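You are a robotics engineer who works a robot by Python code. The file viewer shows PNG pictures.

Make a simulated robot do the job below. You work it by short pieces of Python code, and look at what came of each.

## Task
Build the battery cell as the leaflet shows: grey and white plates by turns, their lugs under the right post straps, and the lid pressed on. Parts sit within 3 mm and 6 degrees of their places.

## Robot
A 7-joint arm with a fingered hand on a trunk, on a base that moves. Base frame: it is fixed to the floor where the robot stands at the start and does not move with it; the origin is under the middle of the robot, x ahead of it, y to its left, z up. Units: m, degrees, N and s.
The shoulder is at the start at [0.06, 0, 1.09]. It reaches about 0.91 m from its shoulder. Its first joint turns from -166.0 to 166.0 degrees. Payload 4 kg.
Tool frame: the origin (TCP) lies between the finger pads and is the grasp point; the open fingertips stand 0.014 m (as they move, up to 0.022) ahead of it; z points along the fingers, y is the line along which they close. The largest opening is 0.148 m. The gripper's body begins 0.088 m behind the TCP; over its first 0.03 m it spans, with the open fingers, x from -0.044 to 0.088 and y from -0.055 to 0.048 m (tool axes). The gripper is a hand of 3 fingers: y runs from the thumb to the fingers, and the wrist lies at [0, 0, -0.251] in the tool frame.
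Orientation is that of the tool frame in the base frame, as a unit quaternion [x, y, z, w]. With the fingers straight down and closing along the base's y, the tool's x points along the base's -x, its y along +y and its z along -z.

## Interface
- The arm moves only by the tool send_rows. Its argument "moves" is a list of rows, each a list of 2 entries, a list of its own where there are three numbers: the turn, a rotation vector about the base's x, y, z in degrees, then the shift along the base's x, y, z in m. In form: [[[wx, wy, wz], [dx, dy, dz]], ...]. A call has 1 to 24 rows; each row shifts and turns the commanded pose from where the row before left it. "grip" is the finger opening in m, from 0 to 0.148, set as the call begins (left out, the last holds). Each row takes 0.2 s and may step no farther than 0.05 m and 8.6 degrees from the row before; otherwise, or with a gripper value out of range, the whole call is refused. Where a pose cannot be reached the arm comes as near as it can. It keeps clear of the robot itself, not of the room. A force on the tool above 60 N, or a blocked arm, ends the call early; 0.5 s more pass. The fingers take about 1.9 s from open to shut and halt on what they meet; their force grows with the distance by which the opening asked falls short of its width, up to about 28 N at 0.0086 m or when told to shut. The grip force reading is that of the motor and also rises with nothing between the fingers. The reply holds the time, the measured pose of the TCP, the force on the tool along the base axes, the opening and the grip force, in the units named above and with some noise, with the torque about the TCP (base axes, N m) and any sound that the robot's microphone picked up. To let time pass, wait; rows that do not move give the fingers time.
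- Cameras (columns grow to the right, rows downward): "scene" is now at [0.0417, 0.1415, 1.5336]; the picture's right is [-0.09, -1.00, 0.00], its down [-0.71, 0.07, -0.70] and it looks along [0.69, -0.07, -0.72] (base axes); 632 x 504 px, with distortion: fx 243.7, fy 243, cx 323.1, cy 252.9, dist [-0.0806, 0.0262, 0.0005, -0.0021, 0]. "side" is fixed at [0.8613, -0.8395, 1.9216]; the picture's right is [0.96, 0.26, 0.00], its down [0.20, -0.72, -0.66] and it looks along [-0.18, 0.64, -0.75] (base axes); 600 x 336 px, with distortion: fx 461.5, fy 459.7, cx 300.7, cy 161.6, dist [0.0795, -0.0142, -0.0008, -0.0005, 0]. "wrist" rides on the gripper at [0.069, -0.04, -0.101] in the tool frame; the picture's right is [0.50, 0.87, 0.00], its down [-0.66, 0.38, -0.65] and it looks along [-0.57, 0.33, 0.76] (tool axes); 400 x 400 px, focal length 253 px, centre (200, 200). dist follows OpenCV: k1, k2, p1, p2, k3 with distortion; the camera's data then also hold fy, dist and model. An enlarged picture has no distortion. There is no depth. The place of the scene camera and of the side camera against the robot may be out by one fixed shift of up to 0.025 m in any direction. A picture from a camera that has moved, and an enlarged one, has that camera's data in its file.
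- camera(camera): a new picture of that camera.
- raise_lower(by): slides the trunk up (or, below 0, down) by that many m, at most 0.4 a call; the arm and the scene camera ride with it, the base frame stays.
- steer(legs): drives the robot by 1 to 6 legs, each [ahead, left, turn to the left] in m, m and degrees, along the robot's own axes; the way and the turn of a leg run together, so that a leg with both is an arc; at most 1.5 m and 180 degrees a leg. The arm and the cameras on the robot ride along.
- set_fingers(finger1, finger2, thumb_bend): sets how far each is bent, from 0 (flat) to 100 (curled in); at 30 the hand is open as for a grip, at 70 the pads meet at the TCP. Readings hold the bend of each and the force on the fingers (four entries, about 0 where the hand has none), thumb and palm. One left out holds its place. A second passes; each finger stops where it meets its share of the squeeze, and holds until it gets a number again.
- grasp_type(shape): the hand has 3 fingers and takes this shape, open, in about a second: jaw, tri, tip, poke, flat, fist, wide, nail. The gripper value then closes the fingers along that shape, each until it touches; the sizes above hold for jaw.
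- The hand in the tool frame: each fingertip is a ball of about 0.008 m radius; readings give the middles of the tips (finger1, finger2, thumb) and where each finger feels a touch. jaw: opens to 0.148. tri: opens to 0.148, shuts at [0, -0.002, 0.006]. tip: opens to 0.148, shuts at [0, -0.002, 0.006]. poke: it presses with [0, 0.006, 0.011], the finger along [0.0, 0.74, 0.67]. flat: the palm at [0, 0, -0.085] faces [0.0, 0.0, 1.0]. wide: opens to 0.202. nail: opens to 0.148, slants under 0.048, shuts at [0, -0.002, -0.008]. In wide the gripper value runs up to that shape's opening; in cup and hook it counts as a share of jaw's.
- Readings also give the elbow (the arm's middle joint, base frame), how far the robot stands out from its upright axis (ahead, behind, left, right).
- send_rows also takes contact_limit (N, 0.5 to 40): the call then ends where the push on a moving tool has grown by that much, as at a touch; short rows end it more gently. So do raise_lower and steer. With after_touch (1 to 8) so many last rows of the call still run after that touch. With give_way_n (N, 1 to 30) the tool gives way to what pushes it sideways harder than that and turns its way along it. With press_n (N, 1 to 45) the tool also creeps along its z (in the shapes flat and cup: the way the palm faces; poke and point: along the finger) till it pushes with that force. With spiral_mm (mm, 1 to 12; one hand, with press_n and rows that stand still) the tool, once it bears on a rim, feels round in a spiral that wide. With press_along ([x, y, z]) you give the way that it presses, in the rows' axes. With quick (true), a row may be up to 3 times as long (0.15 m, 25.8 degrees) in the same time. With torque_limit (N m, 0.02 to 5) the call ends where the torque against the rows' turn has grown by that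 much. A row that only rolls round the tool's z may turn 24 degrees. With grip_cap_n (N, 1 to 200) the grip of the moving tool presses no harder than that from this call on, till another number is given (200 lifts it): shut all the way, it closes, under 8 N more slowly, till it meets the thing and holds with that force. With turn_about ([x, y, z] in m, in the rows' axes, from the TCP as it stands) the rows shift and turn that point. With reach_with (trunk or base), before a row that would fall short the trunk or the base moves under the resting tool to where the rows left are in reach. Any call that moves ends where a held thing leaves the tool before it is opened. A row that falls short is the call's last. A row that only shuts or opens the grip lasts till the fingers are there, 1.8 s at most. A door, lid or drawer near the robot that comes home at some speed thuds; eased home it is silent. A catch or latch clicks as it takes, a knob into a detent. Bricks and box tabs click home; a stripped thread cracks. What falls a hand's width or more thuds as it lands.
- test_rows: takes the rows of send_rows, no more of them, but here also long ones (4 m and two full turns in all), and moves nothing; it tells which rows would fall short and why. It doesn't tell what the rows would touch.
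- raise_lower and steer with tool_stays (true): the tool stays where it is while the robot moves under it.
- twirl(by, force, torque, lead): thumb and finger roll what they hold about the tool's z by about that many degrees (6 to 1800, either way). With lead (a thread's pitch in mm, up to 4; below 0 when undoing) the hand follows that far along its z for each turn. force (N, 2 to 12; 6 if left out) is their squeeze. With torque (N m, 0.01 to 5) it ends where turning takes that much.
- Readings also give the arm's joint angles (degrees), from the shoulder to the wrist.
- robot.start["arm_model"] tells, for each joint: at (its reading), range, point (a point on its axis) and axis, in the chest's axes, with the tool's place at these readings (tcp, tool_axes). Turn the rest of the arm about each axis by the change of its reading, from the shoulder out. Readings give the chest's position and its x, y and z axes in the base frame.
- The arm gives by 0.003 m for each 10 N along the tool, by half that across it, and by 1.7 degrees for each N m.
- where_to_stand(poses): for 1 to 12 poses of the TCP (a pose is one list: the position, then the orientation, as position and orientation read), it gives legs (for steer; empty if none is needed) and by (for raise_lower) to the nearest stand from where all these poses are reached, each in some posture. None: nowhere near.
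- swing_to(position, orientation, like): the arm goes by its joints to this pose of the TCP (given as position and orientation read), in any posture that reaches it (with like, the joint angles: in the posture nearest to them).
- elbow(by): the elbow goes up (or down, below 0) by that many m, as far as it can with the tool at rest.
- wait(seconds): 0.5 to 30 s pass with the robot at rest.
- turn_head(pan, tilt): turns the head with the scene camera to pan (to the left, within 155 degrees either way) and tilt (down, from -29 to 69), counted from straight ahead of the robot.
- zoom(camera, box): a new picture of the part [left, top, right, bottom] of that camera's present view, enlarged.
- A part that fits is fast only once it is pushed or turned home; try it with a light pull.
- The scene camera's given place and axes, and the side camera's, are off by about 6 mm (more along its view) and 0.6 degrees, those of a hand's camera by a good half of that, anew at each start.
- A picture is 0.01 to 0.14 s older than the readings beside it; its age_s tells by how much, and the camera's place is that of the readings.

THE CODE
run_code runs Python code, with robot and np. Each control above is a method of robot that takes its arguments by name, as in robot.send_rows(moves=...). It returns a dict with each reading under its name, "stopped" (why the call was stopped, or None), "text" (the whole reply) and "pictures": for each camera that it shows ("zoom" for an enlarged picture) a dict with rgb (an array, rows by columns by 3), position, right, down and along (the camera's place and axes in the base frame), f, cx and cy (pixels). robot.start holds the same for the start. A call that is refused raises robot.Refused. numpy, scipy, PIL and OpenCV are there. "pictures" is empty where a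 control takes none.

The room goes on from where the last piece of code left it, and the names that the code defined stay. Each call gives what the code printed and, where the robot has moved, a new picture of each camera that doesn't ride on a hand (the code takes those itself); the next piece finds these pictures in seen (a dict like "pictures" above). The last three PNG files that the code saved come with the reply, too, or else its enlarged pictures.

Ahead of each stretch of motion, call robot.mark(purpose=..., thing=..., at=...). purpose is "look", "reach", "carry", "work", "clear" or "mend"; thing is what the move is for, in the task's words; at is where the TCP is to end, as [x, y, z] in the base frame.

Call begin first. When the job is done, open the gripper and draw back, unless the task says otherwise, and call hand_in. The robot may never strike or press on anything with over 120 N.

Request:
begin()

```text
The code runs in /workdir/runs/start0.
time: 0.0
position: [0.3948, -0.0595, 1.0982]
orientation: [0.001, 1.0, 0.001, -0.001]
ft_force: [-0.2, 0.1, 0.8]
moment: [-0.03, 0.02, 0.0]
finger_gap: 0.1477
grasp_force: 0.1
shape: jaw
bend: [30.0, 30.0, 30.0]
finger forces: [0.0, 0.0, 0.1, 0.0, 0.1, 0.0]
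fingertips: [[0.0712, 0.0412, 0.0066], [-0.0714, 0.0411, 0.0064], [-0.0003, -0.0828, 0.0051]]
joint angles: [-7.0, -2.1, -16.8, 112.3, -0.7, 69.7, -99.6]
elbow: [0.0828, -0.0103, 1.4245]
trunk travel left (down, up): [-0.525, 0.065]
robot x, y, heading: [-0.0004, -0.0019, -0.1]
stands out: [0.478, 0.285, 0.327, 0.261]
chest position: [-0.0016, 0.0003, 1.0901]
chest axes: [[1.0, 0.0, 0.0], [0.0, 1.0, -0.0001], [0.0, 0.0001, 1.0]]
head pan, tilt: [-5.4, 45.8]
at 0 s; pictures: scene, side
```

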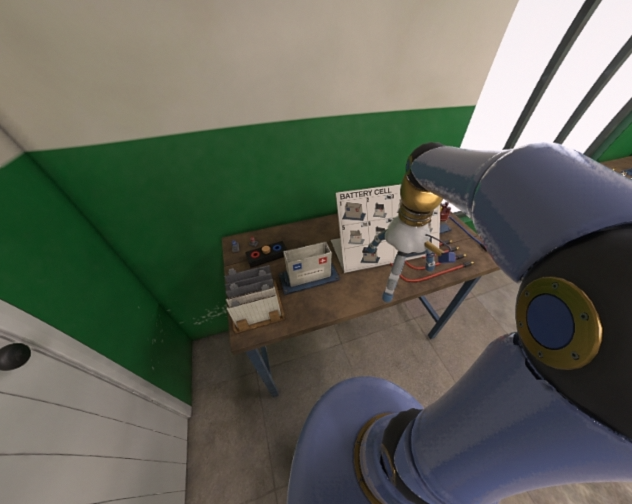

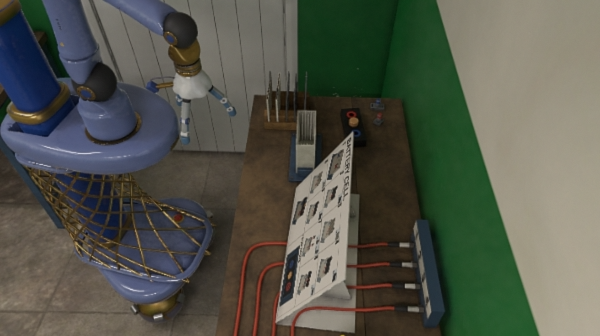

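```python
from PIL import Image
import json
def sv(p,name):
    Image.fromarray(np.asarray(p['rgb']).astype('uint8')).save(name)
print(robot.start.keys())
for k,v in robot.start['pictures'].items():
    print(k,{a:b for a,b in v.items() if a!='rgb'})
print(robot.start['arm_model'])
z1=robot.zoom(camera='scene',box=[325,170,445,280]); print(z1['text']); 
z2=robot.zoom(camera='scene',box=[215,225,345,340])
z3=robot.zoom(camera='side',box=[260,120,380,320])
print({a:b for a,b in z1['pictures']['zoom'].items() if a!='rgb'}, z1['pictures']['zoom']['rgb'].shape)
sv(z1['pictures']['zoom'],'a.png');sv(z2['pictures']['zoom'],'b.png');sv(z3['pictures']['zoom'],'c.png')
```

```text
dict_keys(['stopped', 'text', 'time', 'position', 'orientation', 'ft_force', 'moment', 'finger_gap', 'grasp_force', 'shape', 'bend', 'finger forces', 'fingertips', 'joint angles', 'elbow', 'trunk travel left (down, up)', 'robot x, y, heading', 'stands out', 'chest position', 'chest axes', 'head pan, tilt', 'pictures', 'arm_model'])
scene {'position': array([0.0417, 0.1415, 1.5336]), 'right': array([-9.370e-02, -9.956e-01,  1.000e-04]), 'down': array([-0.7142,  0.0672, -0.6967]), 'along': array([ 0.6936, -0.0653, -0.7174]), 'f': 243.7, 'cx': 323.1, 'cy': 252.9, 'fy': 243.0, 'dist': array([-0.0806,  0.0262,  0.0005, -0.0021,  0.    ]), 'model': 'radial', 'age_s': 0.097}
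wrist {'position': array([ 0.3272, -0.0992,  1.2001]), 'right': array([-0.5004,  0.8658, -0.0012]), 'down': array([0.655 , 0.3794, 0.6535]), 'along': array([ 0.5663,  0.3263, -0.757 ]), 'f': 253.1, 'cx': 200.0, 'cy': 200.0, 'age_s': 0.096}
side {'position': array([ 0.8613, -0.8395,  1.9216]), 'right': array([0.9644, 0.2643, 0.    ]), 'down': array([ 0.1976, -0.7213, -0.6639]), 'along': array([-0.1755,  0.6403, -0.7478]), 'f': 461.5, 'cx': 300.7, 'cy': 161.6, 'fy': 459.7, 'dist': array([ 0.0795, -0.0142, -0.0008, -0.0005,  0.    ]), 'model': 'radial', 'age_s': 0.103}
{'at': [-7.0, -2.14, -16.82, 112.34, -0.65, 69.71, -99.58], 'range': [[-164.0, 164.0], [-84.0, 118.0], [-147.0, 147.0], [2.0, 147.0], [-164.0, 164.0], [-115.0, 115.0], [-172.0, 172.0]], 'point': [[0.06, -0.0001, -0.1617], [0.06, -0.0001, 0.0002], [0.0562, -0.0005, 0.1011], [0.0835, -0.0078, 0.3379], [0.1916, -0.0265, 0.3362], [0.395, -0.0608, 0.2599], [0.395, -0.0608, 0.1899]], 'axis': [[0.0, 0.0001, -1.0], [-0.1219, 0.9925, 0.0001], [-0.037, -0.0046, 0.9993], [0.1702, 0.9853, 0.0108], [0.9249, -0.156, -0.3468], [0.1664, 0.9861, 0.0001], [0.0, 0.0001, -1.0]], 'slides': [False, False, False, False, False, False, False], 'tcp': [0.395, -0.0608, 0.0093], 'tool_axes': [[-1.0, -0.0001, 0.0], [-0.0001, 1.0, 0.0001], [0.0, 0.0001, -1.0]]}
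4.44 times; it has an f, cx and cy of its own
{'position': array([0.0417, 0.1415, 1.5336]), 'right': array([-9.370e-02, -9.956e-01,  1.000e-04]), 'down': array([-0.7142,  0.0672, -0.6967]), 'along': array([ 0.6936, -0.0653, -0.7174]), 'f': 1082.3, 'cx': 32.1, 'cy': 380.9, 'age_s': 0.097} (504, 632, 3)
at 0 s; pictures: a.png, b.png, c.png
```

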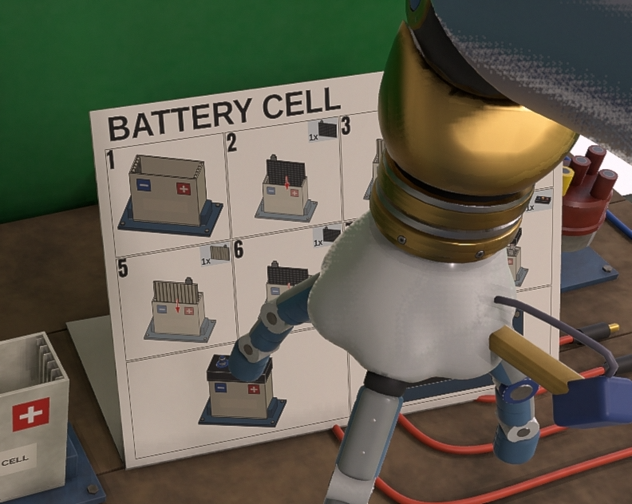

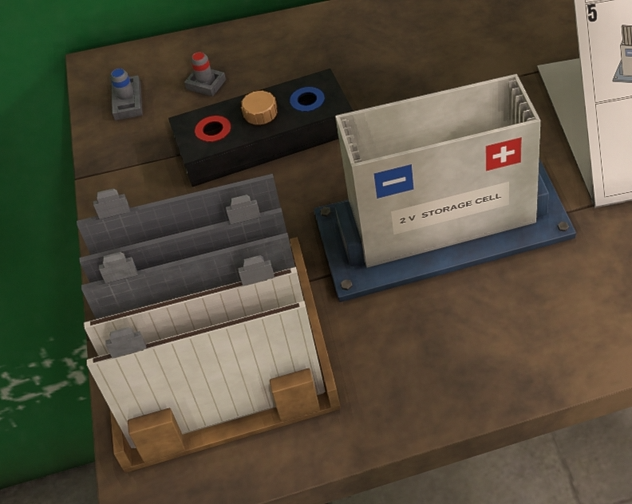

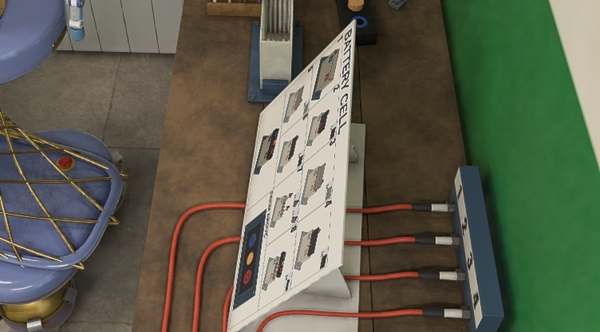

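```python
w=robot.camera(camera='wrist'); print(w['pictures'].keys())
sv(w['pictures']['wrist'],'a.png')
z2=robot.zoom(camera='side',box=[255,60,395,140])
z3=robot.zoom(camera='side',box=[270,160,370,260])
sv(z2['pictures']['zoom'],'b.png');sv(z3['pictures']['zoom'],'c.png')
```

```text
dict_keys(['wrist'])
at 0 s; pictures: a.png, b.png, c.png
```

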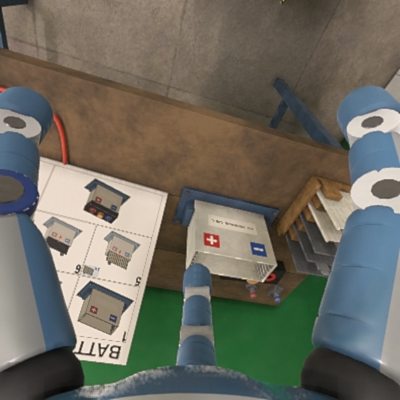

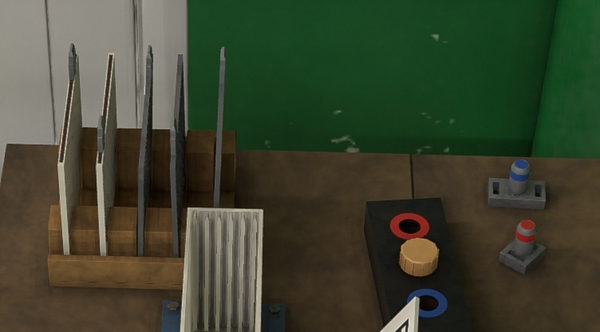

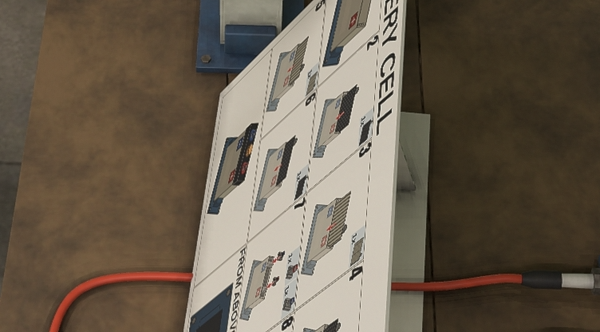

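```python
z1=robot.zoom(camera='scene',box=[335,185,400,237])
z2=robot.zoom(camera='scene',box=[335,220,400,272])
sv(z1['pictures']['zoom'],'a.png');sv(z2['pictures']['zoom'],'b.png')
z3=robot.zoom(camera='wrist',box=[30,160,170,360])
Image.fromarray(z3['pictures']['zoom']['rgb']).rotate(180).resize((900,900),Image.LANCZOS).save('c.png')
print(z1['text'],z3['text'])
```

```text
9.46 times; it has an f, cx and cy of its own 2.00 times; it has an f, cx and cy of its own
at 0 s; pictures: a.png, b.png, c.png
```

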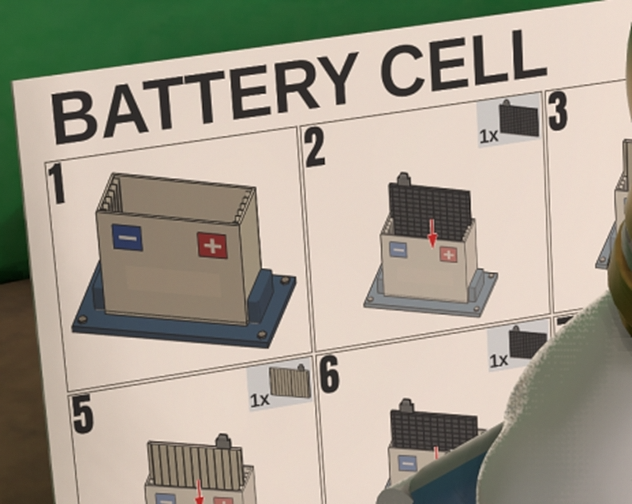

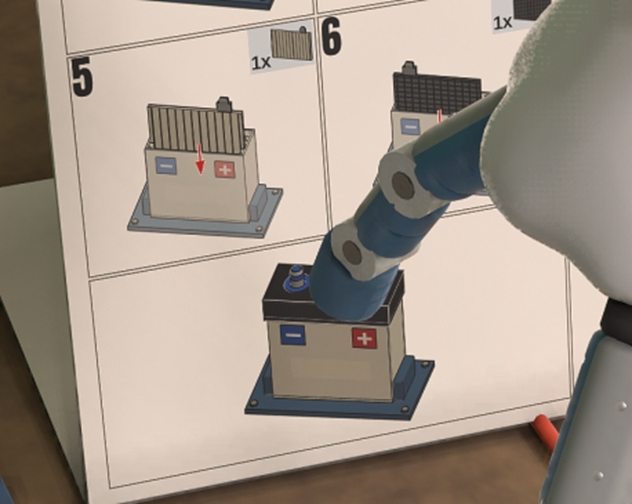

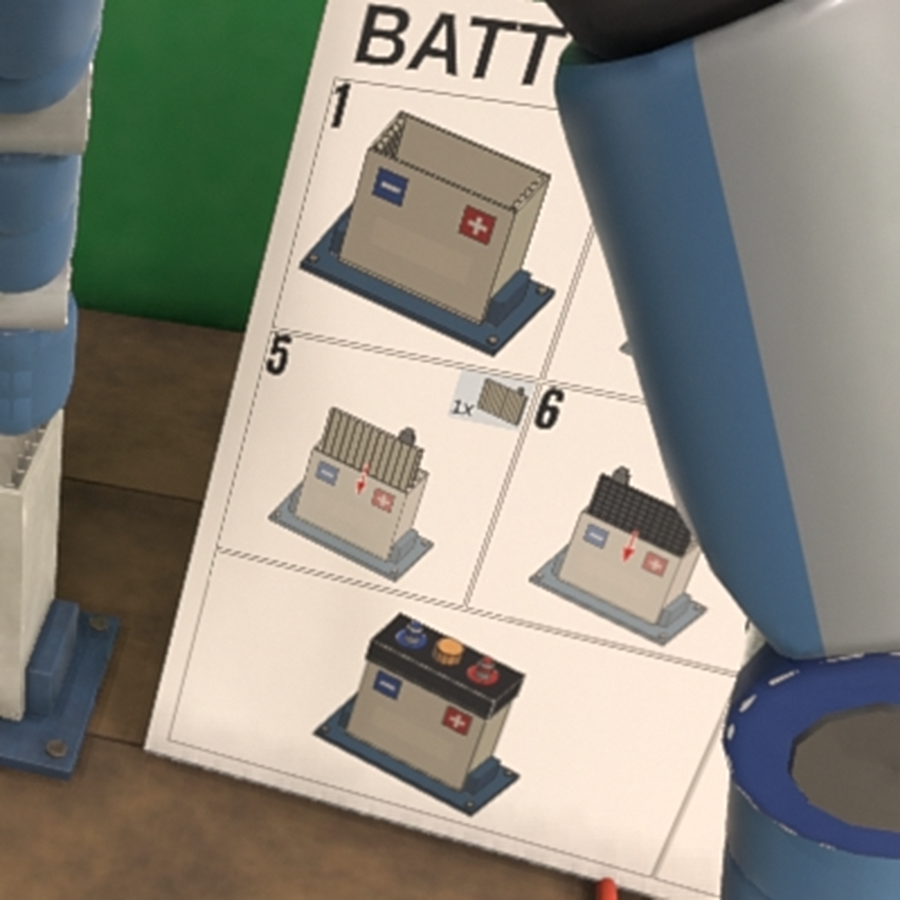

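```python
import cv2
from scipy.spatial.transform import Rotation as Rot
def ray(p,u,v):
    if 'dist' in p and p.get('dist') is not None and np.any(np.asarray(p['dist'])!=0):
        K=np.array([[p['f'],0,p['cx']],[0,p.get('fy',p['f']),p['cy']],[0,0,1.]])
        x,y=cv2.undistortPoints(np.array([[[u,v]]],float),K,np.asarray(p['dist'],float))[0,0]
    else:
        x=(u-p['cx'])/p['f']; y=(v-p['cy'])/p.get('fy',p['f'])
    d=np.asarray(p['along'])+x*np.asarray(p['right'])+y*np.asarray(p['down'])
    return np.asarray(p['position'],float), d/np.linalg.norm(d)
def proj(p,P):
    P=np.atleast_2d(np.asarray(P,float))-np.asarray(p['position'])
    x=P@np.asarray(p['right']);y=P@np.asarray(p['down']);z=P@np.asarray(p['along'])
    x=x/z;y=y/z
    if p.get('dist') is not None:
        k1,k2,p1,p2,k3=p['dist'];r2=x*x+y*y;s=1+k1*r2+k2*r2*r2+k3*r2**3
        x,y=x*s+2*p1*x*y+p2*(r2+2*x*x), y*s+p1*(r2+2*y*y)+2*p2*x*y
    return np.stack([p['f']*x+p['cx'],p.get('fy',p['f'])*y+p['cy']],1)
def onz(p,u,v,z):
    o,d=ray(p,u,v); return o+d*(z-o[2])/d[2]
def tri(*obs):
    A=np.zeros((3,3));b=np.zeros(3);R=[]
    for p,u,v in obs:
        o,d=ray(p,u,v);M=np.eye(3)-np.outer(d,d);A+=M;b+=M@o;R.append((o,M))
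    X=np.linalg.solve(A,b)
    return X,[float(np.linalg.norm(M@(X-o))) for o,M in R]
def Z(cam,box): return robot.zoom(camera=cam,box=box)['pictures']['zoom']
np.set_printoptions(precision=4,suppress=True)
# mosaic of leaflet from side cam
zs=[Z('side',[265,y,365,y+56]) for y in range(125,300,40)]
ps=robot.start['pictures']['side']
# leaflet corners in side picture approx
c=[(352,131),(345,283),(274,322),(297,183)]
W,H=1200,900
src=np.float32([[0,0],[W,0],[W,H],[0,H]])*0.94+np.float32([W*.03,H*.03])
Hm=cv2.getPerspectiveTransform(src,np.float32(c))
gx,gy=np.meshgrid(np.arange(W),np.arange(H))
uv=cv2.perspectiveTransform(np.stack([gx,gy],-1).reshape(-1,1,2).astype('float32'),Hm).reshape(-1,2)
K=np.array([[ps['f'],0,ps['cx']],[0,ps['fy'],ps['cy']],[0,0,1.]])
n=cv2.undistortPoints(uv.reshape(-1,1,2).astype(float),K,ps['dist']).reshape(H,W,2)
out=np.zeros((H,W,3),'uint8')
for z in zs:
    mx=(n[...,0]*z['f']+z['cx']).astype('float32');my=(n[...,1]*z['f']+z['cy']).astype('float32')
    im=cv2.remap(z['rgb'],mx,my,cv2.INTER_CUBIC)
    m=(mx>2)&(mx<z['rgb'].shape[1]-3)&(my>2)&(my<z['rgb'].shape[0]-3)
    out[m]=im[m]
Image.fromarray(out).save('a.png')
```

```text
Traceback (most recent call last):
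  File "code4", line 30, in <module>
    zs=[Z('side',[265,y,365,y+56]) for y in range(125,300,40)]
        ~^^^^^^^^^^^^^^^^^^^^^^^^^
  File "code4", line 27, in Z
    def Z(cam,box): return robot.zoom(camera=cam,box=box)['pictures']['zoom']
                           ~~~~~~~~~~^^^^^^^^^^^^^^^^^^^^
Refused: 341 is not a number from 0 to 336
at 0 s; pictures: 012_zoom.png, 013_zoom.png, 014_zoom.png
```

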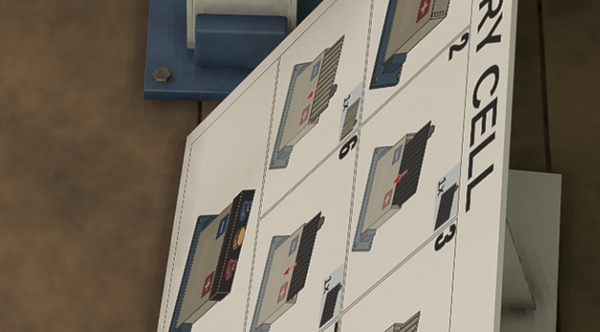

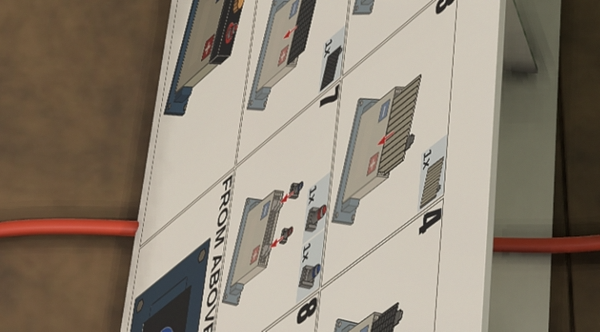

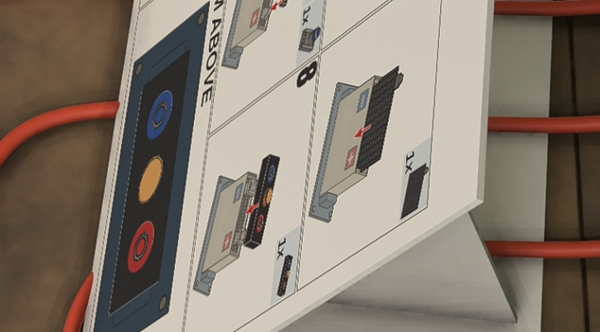

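```python
np.set_printoptions(precision=4,suppress=True)
zs=[Z('side',[265,y,365,y+56]) for y in [125,165,205,245,279]]
ps=robot.start['pictures']['side']
c=[(352,131),(345,283),(274,322),(297,178)]
W,H=1400,1000
src=np.float32([[0,0],[W,0],[W,H],[0,H]])*0.90+np.float32([W*.05,H*.05])
Hm=cv2.getPerspectiveTransform(src,np.float32(c))
gx,gy=np.meshgrid(np.arange(W),np.arange(H))
uv=cv2.perspectiveTransform(np.stack([gx,gy],-1).reshape(-1,1,2).astype('float32'),Hm).reshape(-1,2)
K=np.array([[ps['f'],0,ps['cx']],[0,ps['fy'],ps['cy']],[0,0,1.]])
n=cv2.undistortPoints(uv.reshape(-1,1,2).astype(float),K,ps['dist']).reshape(H,W,2)
out=np.zeros((H,W,3),'uint8')
for z in zs:
    mx=(n[...,0]*z['f']+z['cx']).astype('float32');my=(n[...,1]*z['f']+z['cy']).astype('float32')
    im=cv2.remap(z['rgb'],mx,my,cv2.INTER_CUBIC)
    m=(mx>2)&(mx<z['rgb'].shape[1]-3)&(my>2)&(my<z['rgb'].shape[0]-3)
    out[m]=im[m]
Image.fromarray(out).save('a.png')
```

```text
at 0 s; pictures: a.png
```

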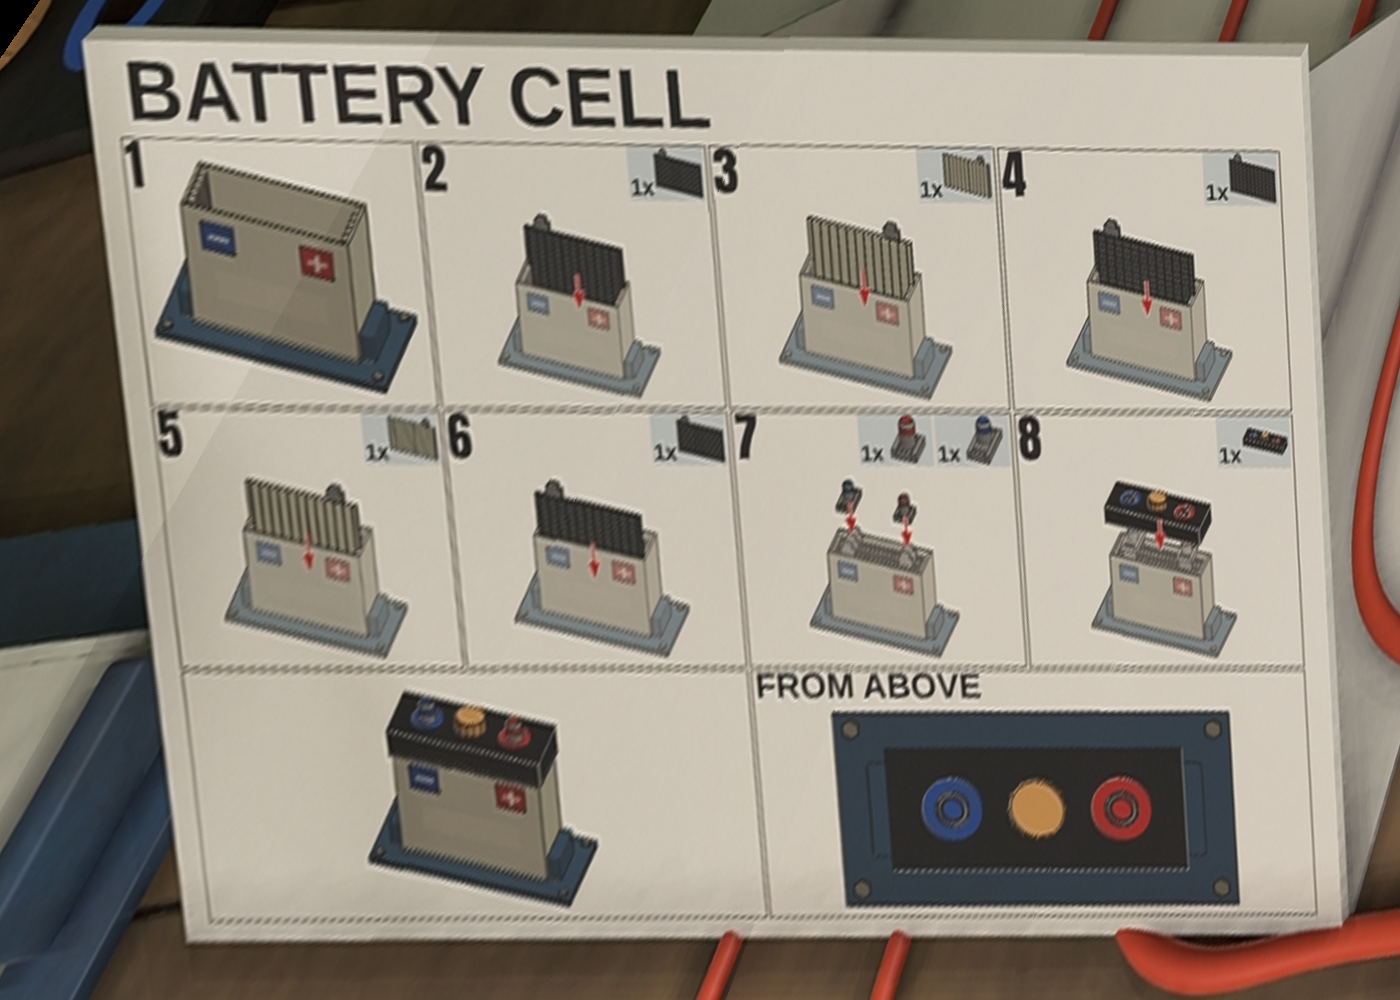

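```python
def show(p,name,s=2,box=None,grid=None):
    im=np.asarray(p['rgb'])
    if box is not None:
        x0,y0,x1,y1=box; im=im[y0:y1,x0:x1]
    im=cv2.resize(im,None,fx=s,fy=s,interpolation=cv2.INTER_CUBIC)
    Image.fromarray(im).save(name)
S_case=Z('scene',[270,232,350,296]); S_rack=Z('scene',[210,258,305,334]); S_small=Z('scene',[220,225,290,281])
show(S_case,'a.png');show(S_rack,'b.png');show(S_small,'c.png')
```

```text
at 0 s; pictures: a.png, b.png, c.png
```

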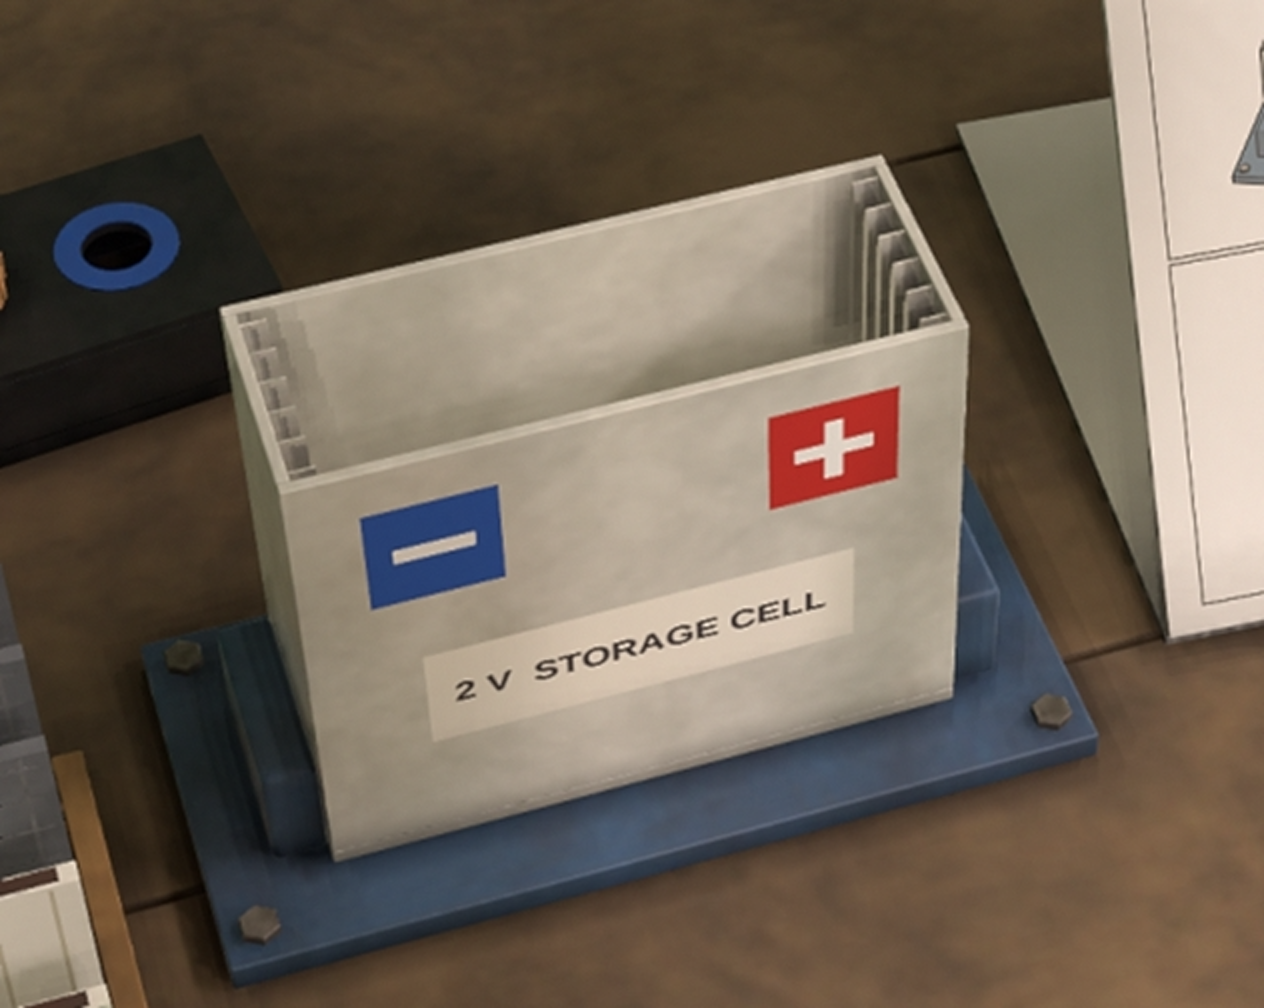

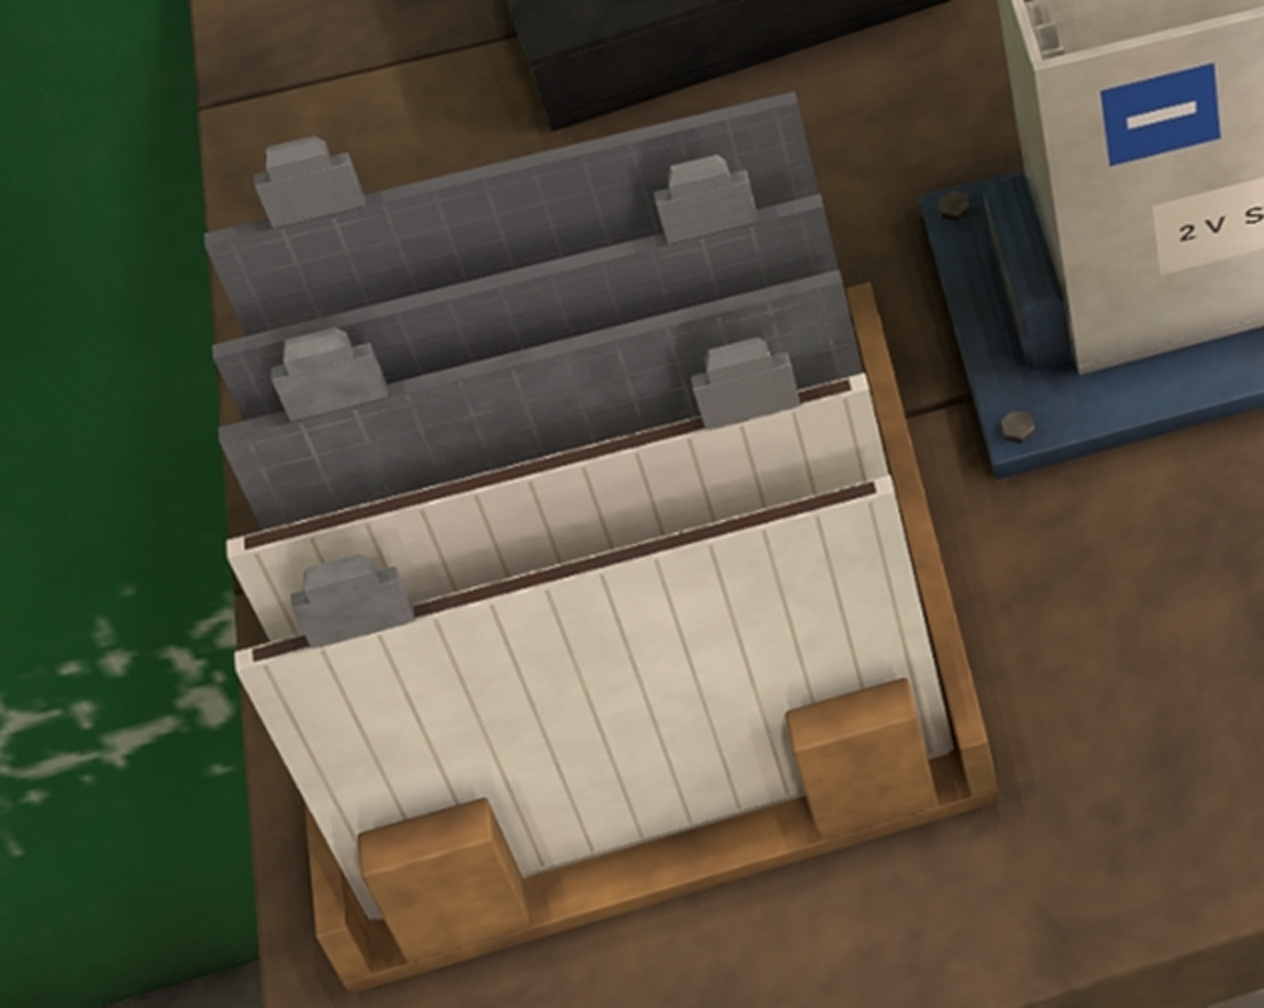

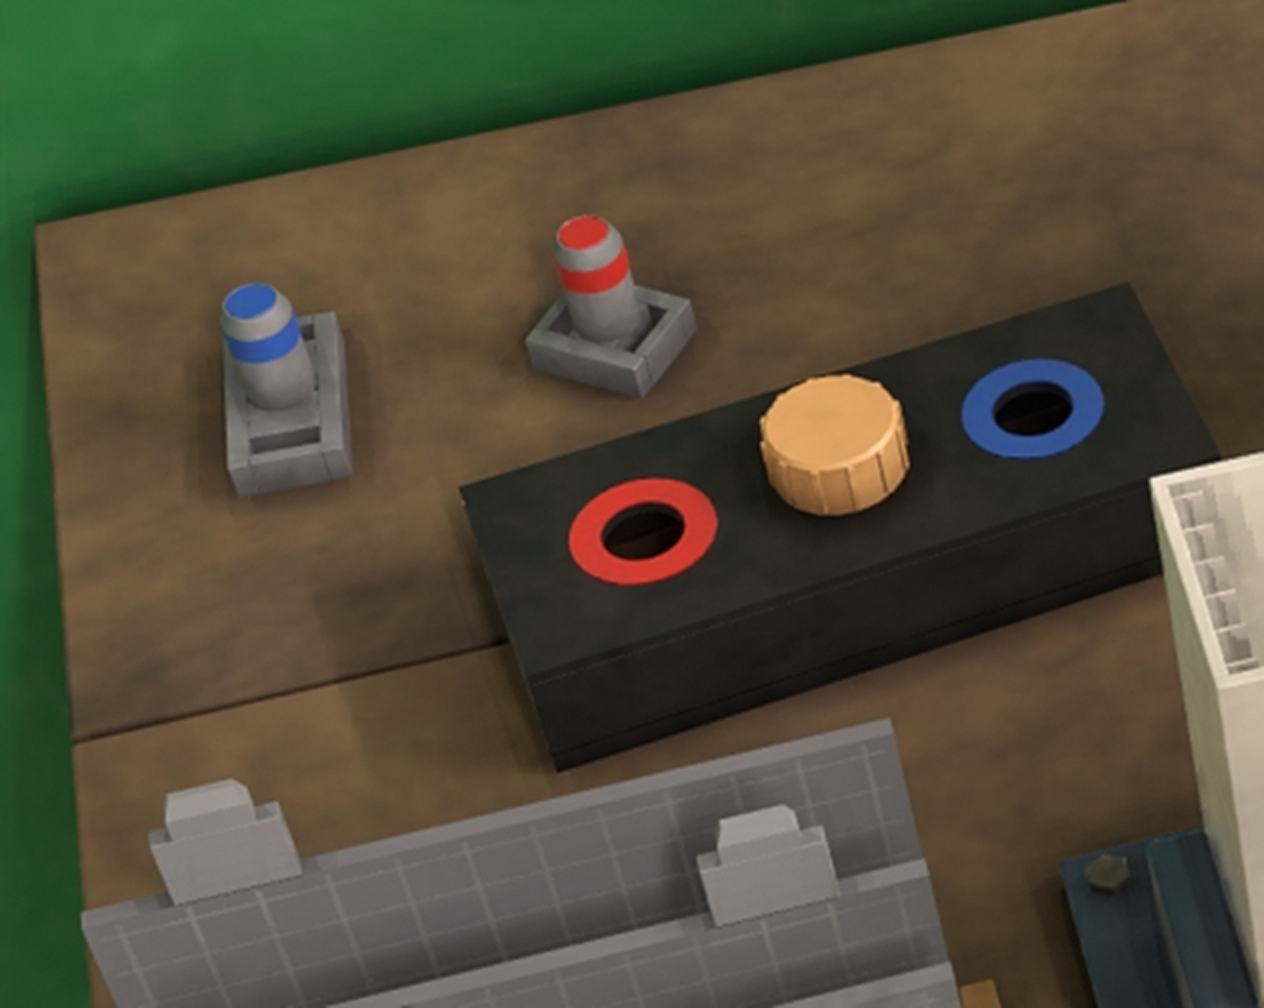

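```python
D_case=Z('side',[245,105,385,185]); D_rack=Z('side',[240,66,360,134]); D_small=Z('side',[315,92,415,148])
show(D_case,'a.png');show(D_rack,'b.png');show(D_small,'c.png')
```

```text
at 0 s; pictures: a.png, b.png, c.png
```

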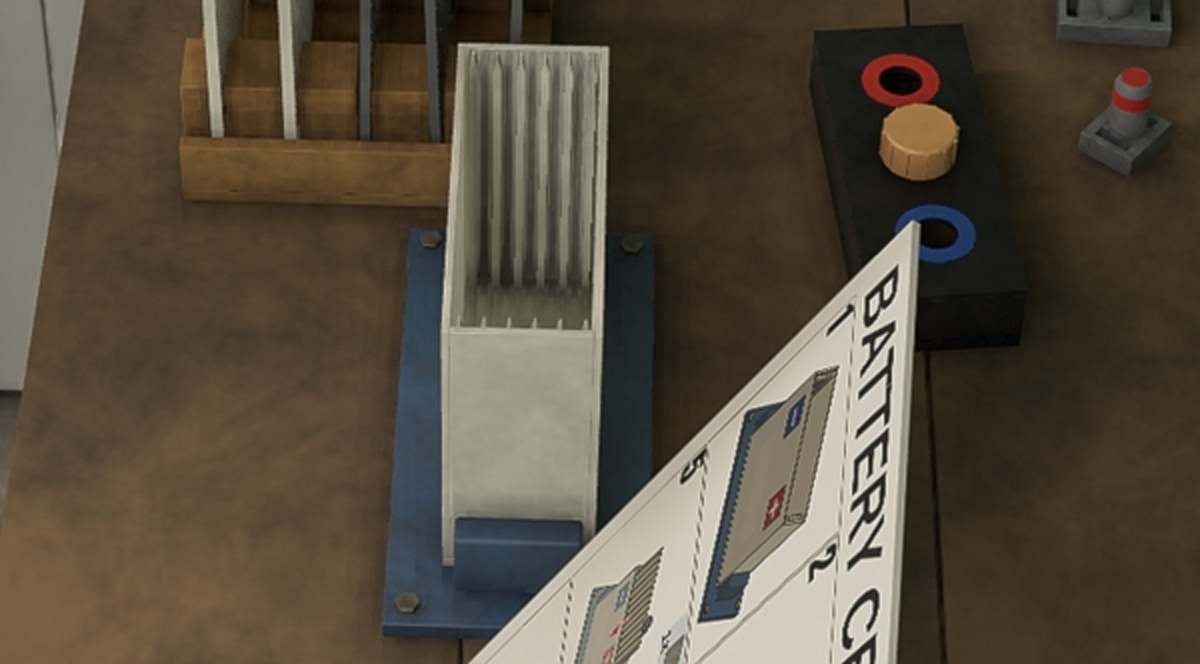

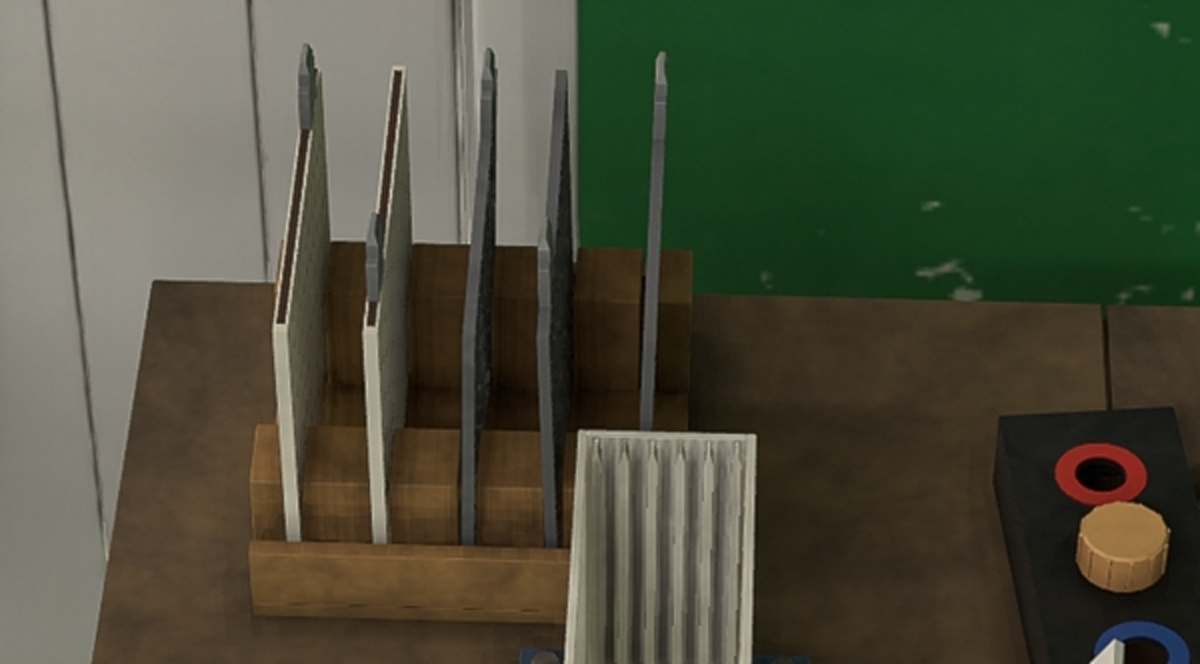

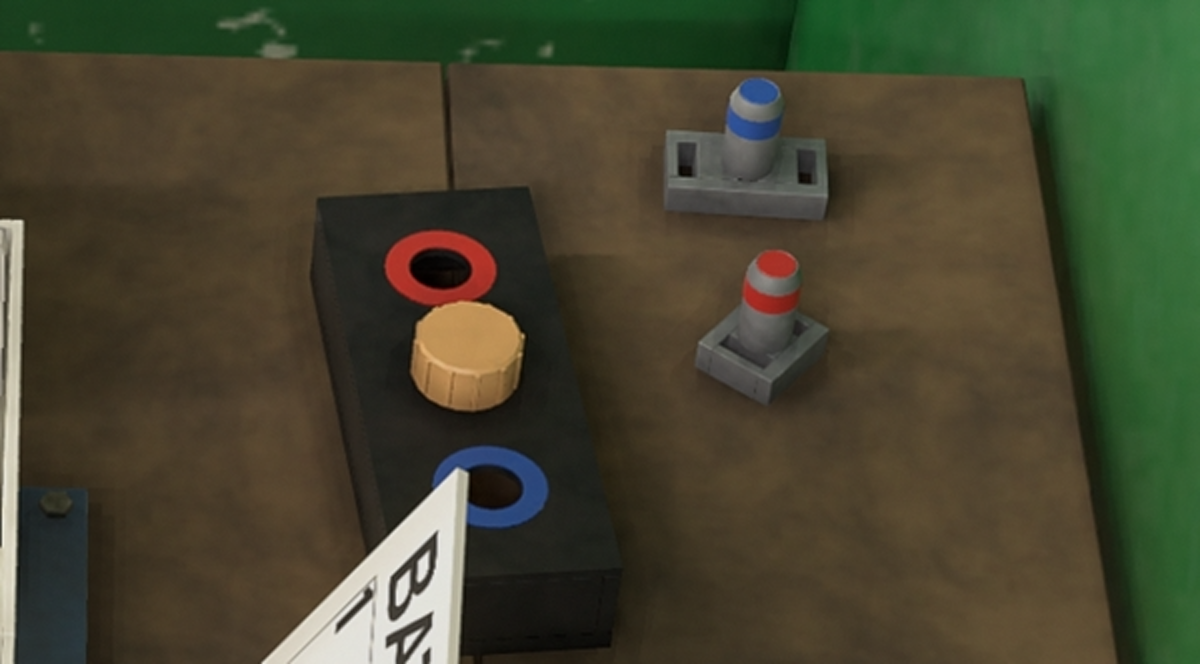

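```python
def h(p,u,v,s=2): return (p,(u+.5)/s-.5,(v+.5)/s-.5)
pts={
'cBL':[h(S_case,221,308),h(D_case,609,46)],
'cBR':[h(S_case,882,155),h(D_case,602,333)],
'cFR':[h(S_case,968,324),h(D_case,443,331)],
'cFL':[h(S_case,281,490),h(D_case,458,44)],
'boltBL':[h(S_case,184,653),h(D_case,632,242)],
'boltFL':[h(S_case,260,921),h(D_case,430,237)],
'boltFR':[h(S_case,1051,708),h(D_case,406,600)],
'cFRbot':[h(S_case,952,697),h(D_case,443,565)],
'baseFRbot':[h(S_case,1096,755),h(D_case,383,636)],
'blue':[h(S_small,250,300),h(D_small,760,91)],
'red':[h(S_small,582,232),h(D_small,776,264)],
'cap':[h(S_small,832,422),h(D_small,470,339)],
'lidredhole':[h(S_small,643,531),h(D_small,441,267)],
'lidbluehole':[h(S_small,1033,408),h(D_small,491,486)],
'lidBL':[h(S_small,460,488),h(D_small,528,187)],
'lidFL':[h(S_small,530,682),h(D_small,318,198)],
'lidBR':[h(S_small,1130,283),h(D_small,620,568)],
'tableBL':[h(S_small,36,226),h(D_small,1023,78)],
'W1R':[h(S_rack,890,483),h(D_rack,280,329)],
'W2R':[h(S_rack,865,381),h(D_rack,371,331)],
'W2L':[h(S_rack,228,547),h(D_rack,399,67)],
'G3R':[h(S_rack,839,275),h(D_rack,469,335)],
'G4R':[h(S_rack,821,200),h(D_rack,545,337)],
'G4L':[h(S_rack,214,351),h(D_rack,561,71)],
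'G5R':[h(S_rack,795,98),h(D_rack,650,339)],
}
P3={}
for k,o in pts.items():
    X,e=tri(*o);P3[k]=X;print(k,X,np.round(e,4))
for a,b in [('cBL','cBR'),('cFL','cFR'),('cBL','cFL'),('cBR','cFR'),('W2L','W2R'),('G4L','G4R'),('lidBL','lidBR'),('lidBL','lidFL'),('lidredhole','lidbluehole')]:
    d=P3[a]-P3[b];print(a,b,np.linalg.norm(d),np.degrees(np.arctan2(d[1],d[0])))
W0=Z('wrist',[170,170,370,320]);show(W0,'a.png',3)
```

```text
cBL [0.6234 0.2176 0.948 ] [0.0031 0.0031]
cBR [0.6578 0.0713 0.9478] [0.0033 0.0033]
cFR [0.6036 0.058  0.9475] [0.0037 0.0037]
cFL [0.5684 0.2038 0.9485] [0.0038 0.0038]
boltBL [0.6311 0.2403 0.8239] [0.0038 0.0038]
boltFL [0.5513 0.2213 0.8239] [0.0039 0.0039]
boltFR [0.5954 0.0355 0.8228] [0.0045 0.0045]
cFRbot [0.6033 0.0581 0.8198] [0.0045 0.0045]
baseFRbot [0.5892 0.0251 0.8116] [0.0044 0.0044]
blue [0.7976 0.4379 0.8502] [0.004 0.004]
red [0.8141 0.3643 0.8499] [0.0043 0.0043]
cap [0.7359 0.2996 0.8589] [0.0039 0.0039]
lidredhole [0.7201 0.3422 0.8447] [0.0038 0.0038]
lidbluehole [0.7513 0.258  0.8442] [0.004 0.004]
lidBL [0.738  0.3843 0.8439] [0.0039 0.0039]
lidFL [0.679  0.3627 0.8434] [0.0032 0.0032]
lidBR [0.7917 0.237  0.8434] [0.0042 0.0042]
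tableBL [0.8729 0.512  0.8114] [0.0042 0.0042]
W1R [0.4561 0.237  0.9374] [0.0032 0.0032]
W2R [0.4853 0.2441 0.9372] [0.003 0.003]
W2L [0.4527 0.3821 0.9375] [0.0033 0.0033]
G3R [0.5171 0.2515 0.9369] [0.0033 0.0033]
G4R [0.5414 0.2573 0.9365] [0.003 0.003]
G4L [0.5081 0.3955 0.9371] [0.0033 0.0033]
G5R [0.5752 0.2656 0.9365] [0.003 0.003]
cBL cBR 0.15033419670587383 103.23751445007447
cFL cFR 0.14998807346753912 103.58049675009131
cBL cFL 0.05670700611060093 14.106281540039513
cBR cFR 0.05580339739216034 13.758575982355033
W2L W2R 0.1418013763127282 103.31117147364529
G4L G4R 0.14208717942785223 103.56971327462934
lidBL lidBR 0.15673891331422346 110.01811524787826
lidBL lidFL 0.06281720820892107 20.10143106075399
lidredhole lidbluehole 0.08978311777406832 110.28809654985386
at 0 s; pictures: a.png
```

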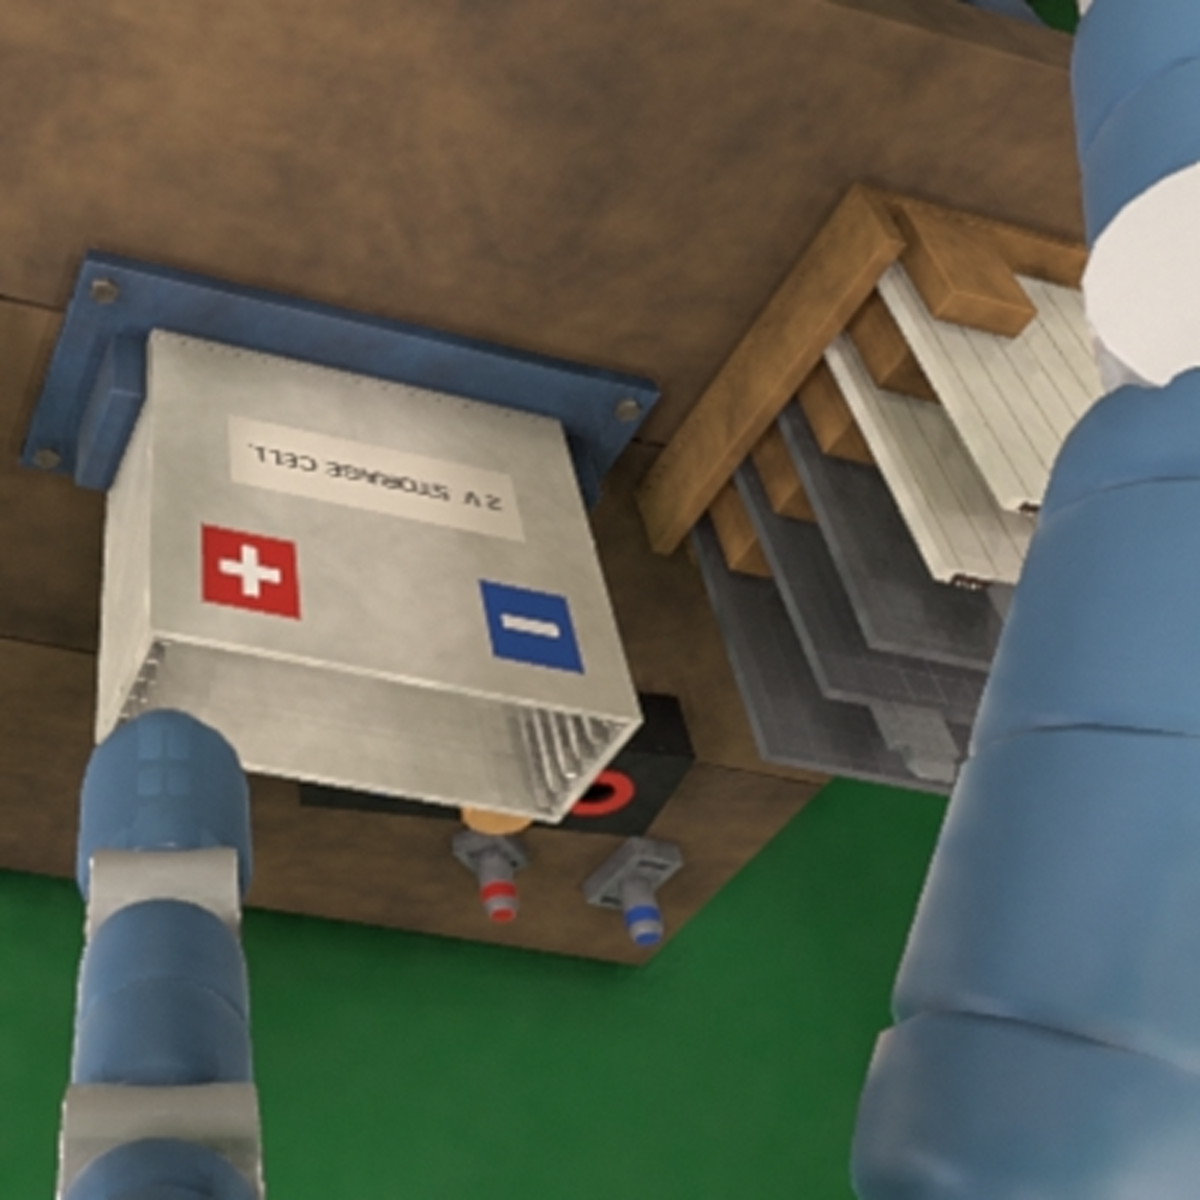

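```python
sc=robot.start['pictures']['scene']; sd=robot.start['pictures']['side']
YAW=13.5
def uv(P,yaw=None):
    a=np.radians(YAW if yaw is None else yaw);P=np.asarray(P);return np.array([P[0]*np.cos(a)+P[1]*np.sin(a),-P[0]*np.sin(a)+P[1]*np.cos(a),P[2]])
for n,(u,v,z) in {'corner':(193,342,0),'door1':(190,415,0),'door2':(186,500,0),'tFL':(233,352,.811),'tF':(440,288,.811),'tFR':(498,265,.811),'legFL':(275,396,0),'legFR':(432,338,0)}.items():
    X=onz(sc,u,v,z);print(n,X,uv(X))
X,e=tri((sc,336,192),(sd,352,131));print('leaf TL',X,uv(X),e)
X,e=tri((sc,344,273),(sd,297,181));print('leaf BL',X,uv(X),e)
X,e=tri((sc,355,377),(sd,178,125));print('platform',X,uv(X),e)
print('base front',onz(sd,213,225,0.3),onz(sd,213,225,0.2))
def Rdown(yaw):
    # yaw: direction of tool y minus 90 deg (0 = start pose)
    return Rot.from_euler('z',yaw,degrees=True)*Rot.from_quat([0,1,0,0])
def pose(p,yaw): return list(map(float,p))+list(map(float,Rdown(yaw).as_quat()))
ps_=[pose([0.613,0.138,1.09],-76.5),pose([0.613,0.138,0.95],103.5),pose([0.44,0.305,0.93],103.5),pose([0.56,0.335,1.08],-76.5),pose([0.736,0.3,0.84],103.5),pose([0.7976,0.438,0.84],-76.5),pose([0.814,0.364,0.84],-76.5)]
r=robot.where_to_stand(poses=ps_);print(r['text'])
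r=robot.where_to_stand(poses=ps_[:5]);print(r['text'])
r=robot.where_to_stand(poses=ps_[:4]);print(r['text'])
a=Z('side',[0,0,300,336]);show(a,'a.png',2)
```

```text
corner [ 0.7861  0.933  -0.    ] [ 0.9822  0.7237 -0.    ]
door1 [0.3581 0.8412 0.    ] [0.5446 0.7344 0.    ]
door2 [0.0193 0.7664 0.    ] [0.1977 0.7407 0.    ]
tFL [0.3512 0.3839 0.811 ] [0.4311 0.2913 0.811 ]
tF [ 0.5196 -0.3378  0.811 ] [ 0.4264 -0.4497  0.811 ]
tFR [ 0.6044 -0.6331  0.811 ] [ 0.4399 -0.7567  0.811 ]
legFL [0.4193 0.3791 0.    ] [0.4962 0.2707 0.    ]
legFR [ 0.6659 -0.6487  0.    ] [ 0.4961 -0.7862  0.    ]
leaf TL [0.7653 0.0257 1.0785] [ 0.7501 -0.1537  1.0785] [0.004270034970518483, 0.004270034970518413]
leaf BL [0.6134 0.0118 0.8304] [ 0.5992 -0.1317  0.8304] [0.0035636216891499137, 0.0035636216891495793]
platform [0.2195 0.0534 0.9272] [0.2259 0.0006 0.9272] [0.006078666516890642, 0.006078666516890688]
base front [0.2219 0.1099 0.3   ] [0.1825 0.1684 0.2   ]
legs: [[0.3, 0.0, 0.0]]
by: 0.0
legs: [[0.225, 0.075, 0.0]]
by: 0.0
legs: [[0.15, 0.075, 0.0]]
by: 0.0
at 0 s; pictures: scene, side, a.png
```

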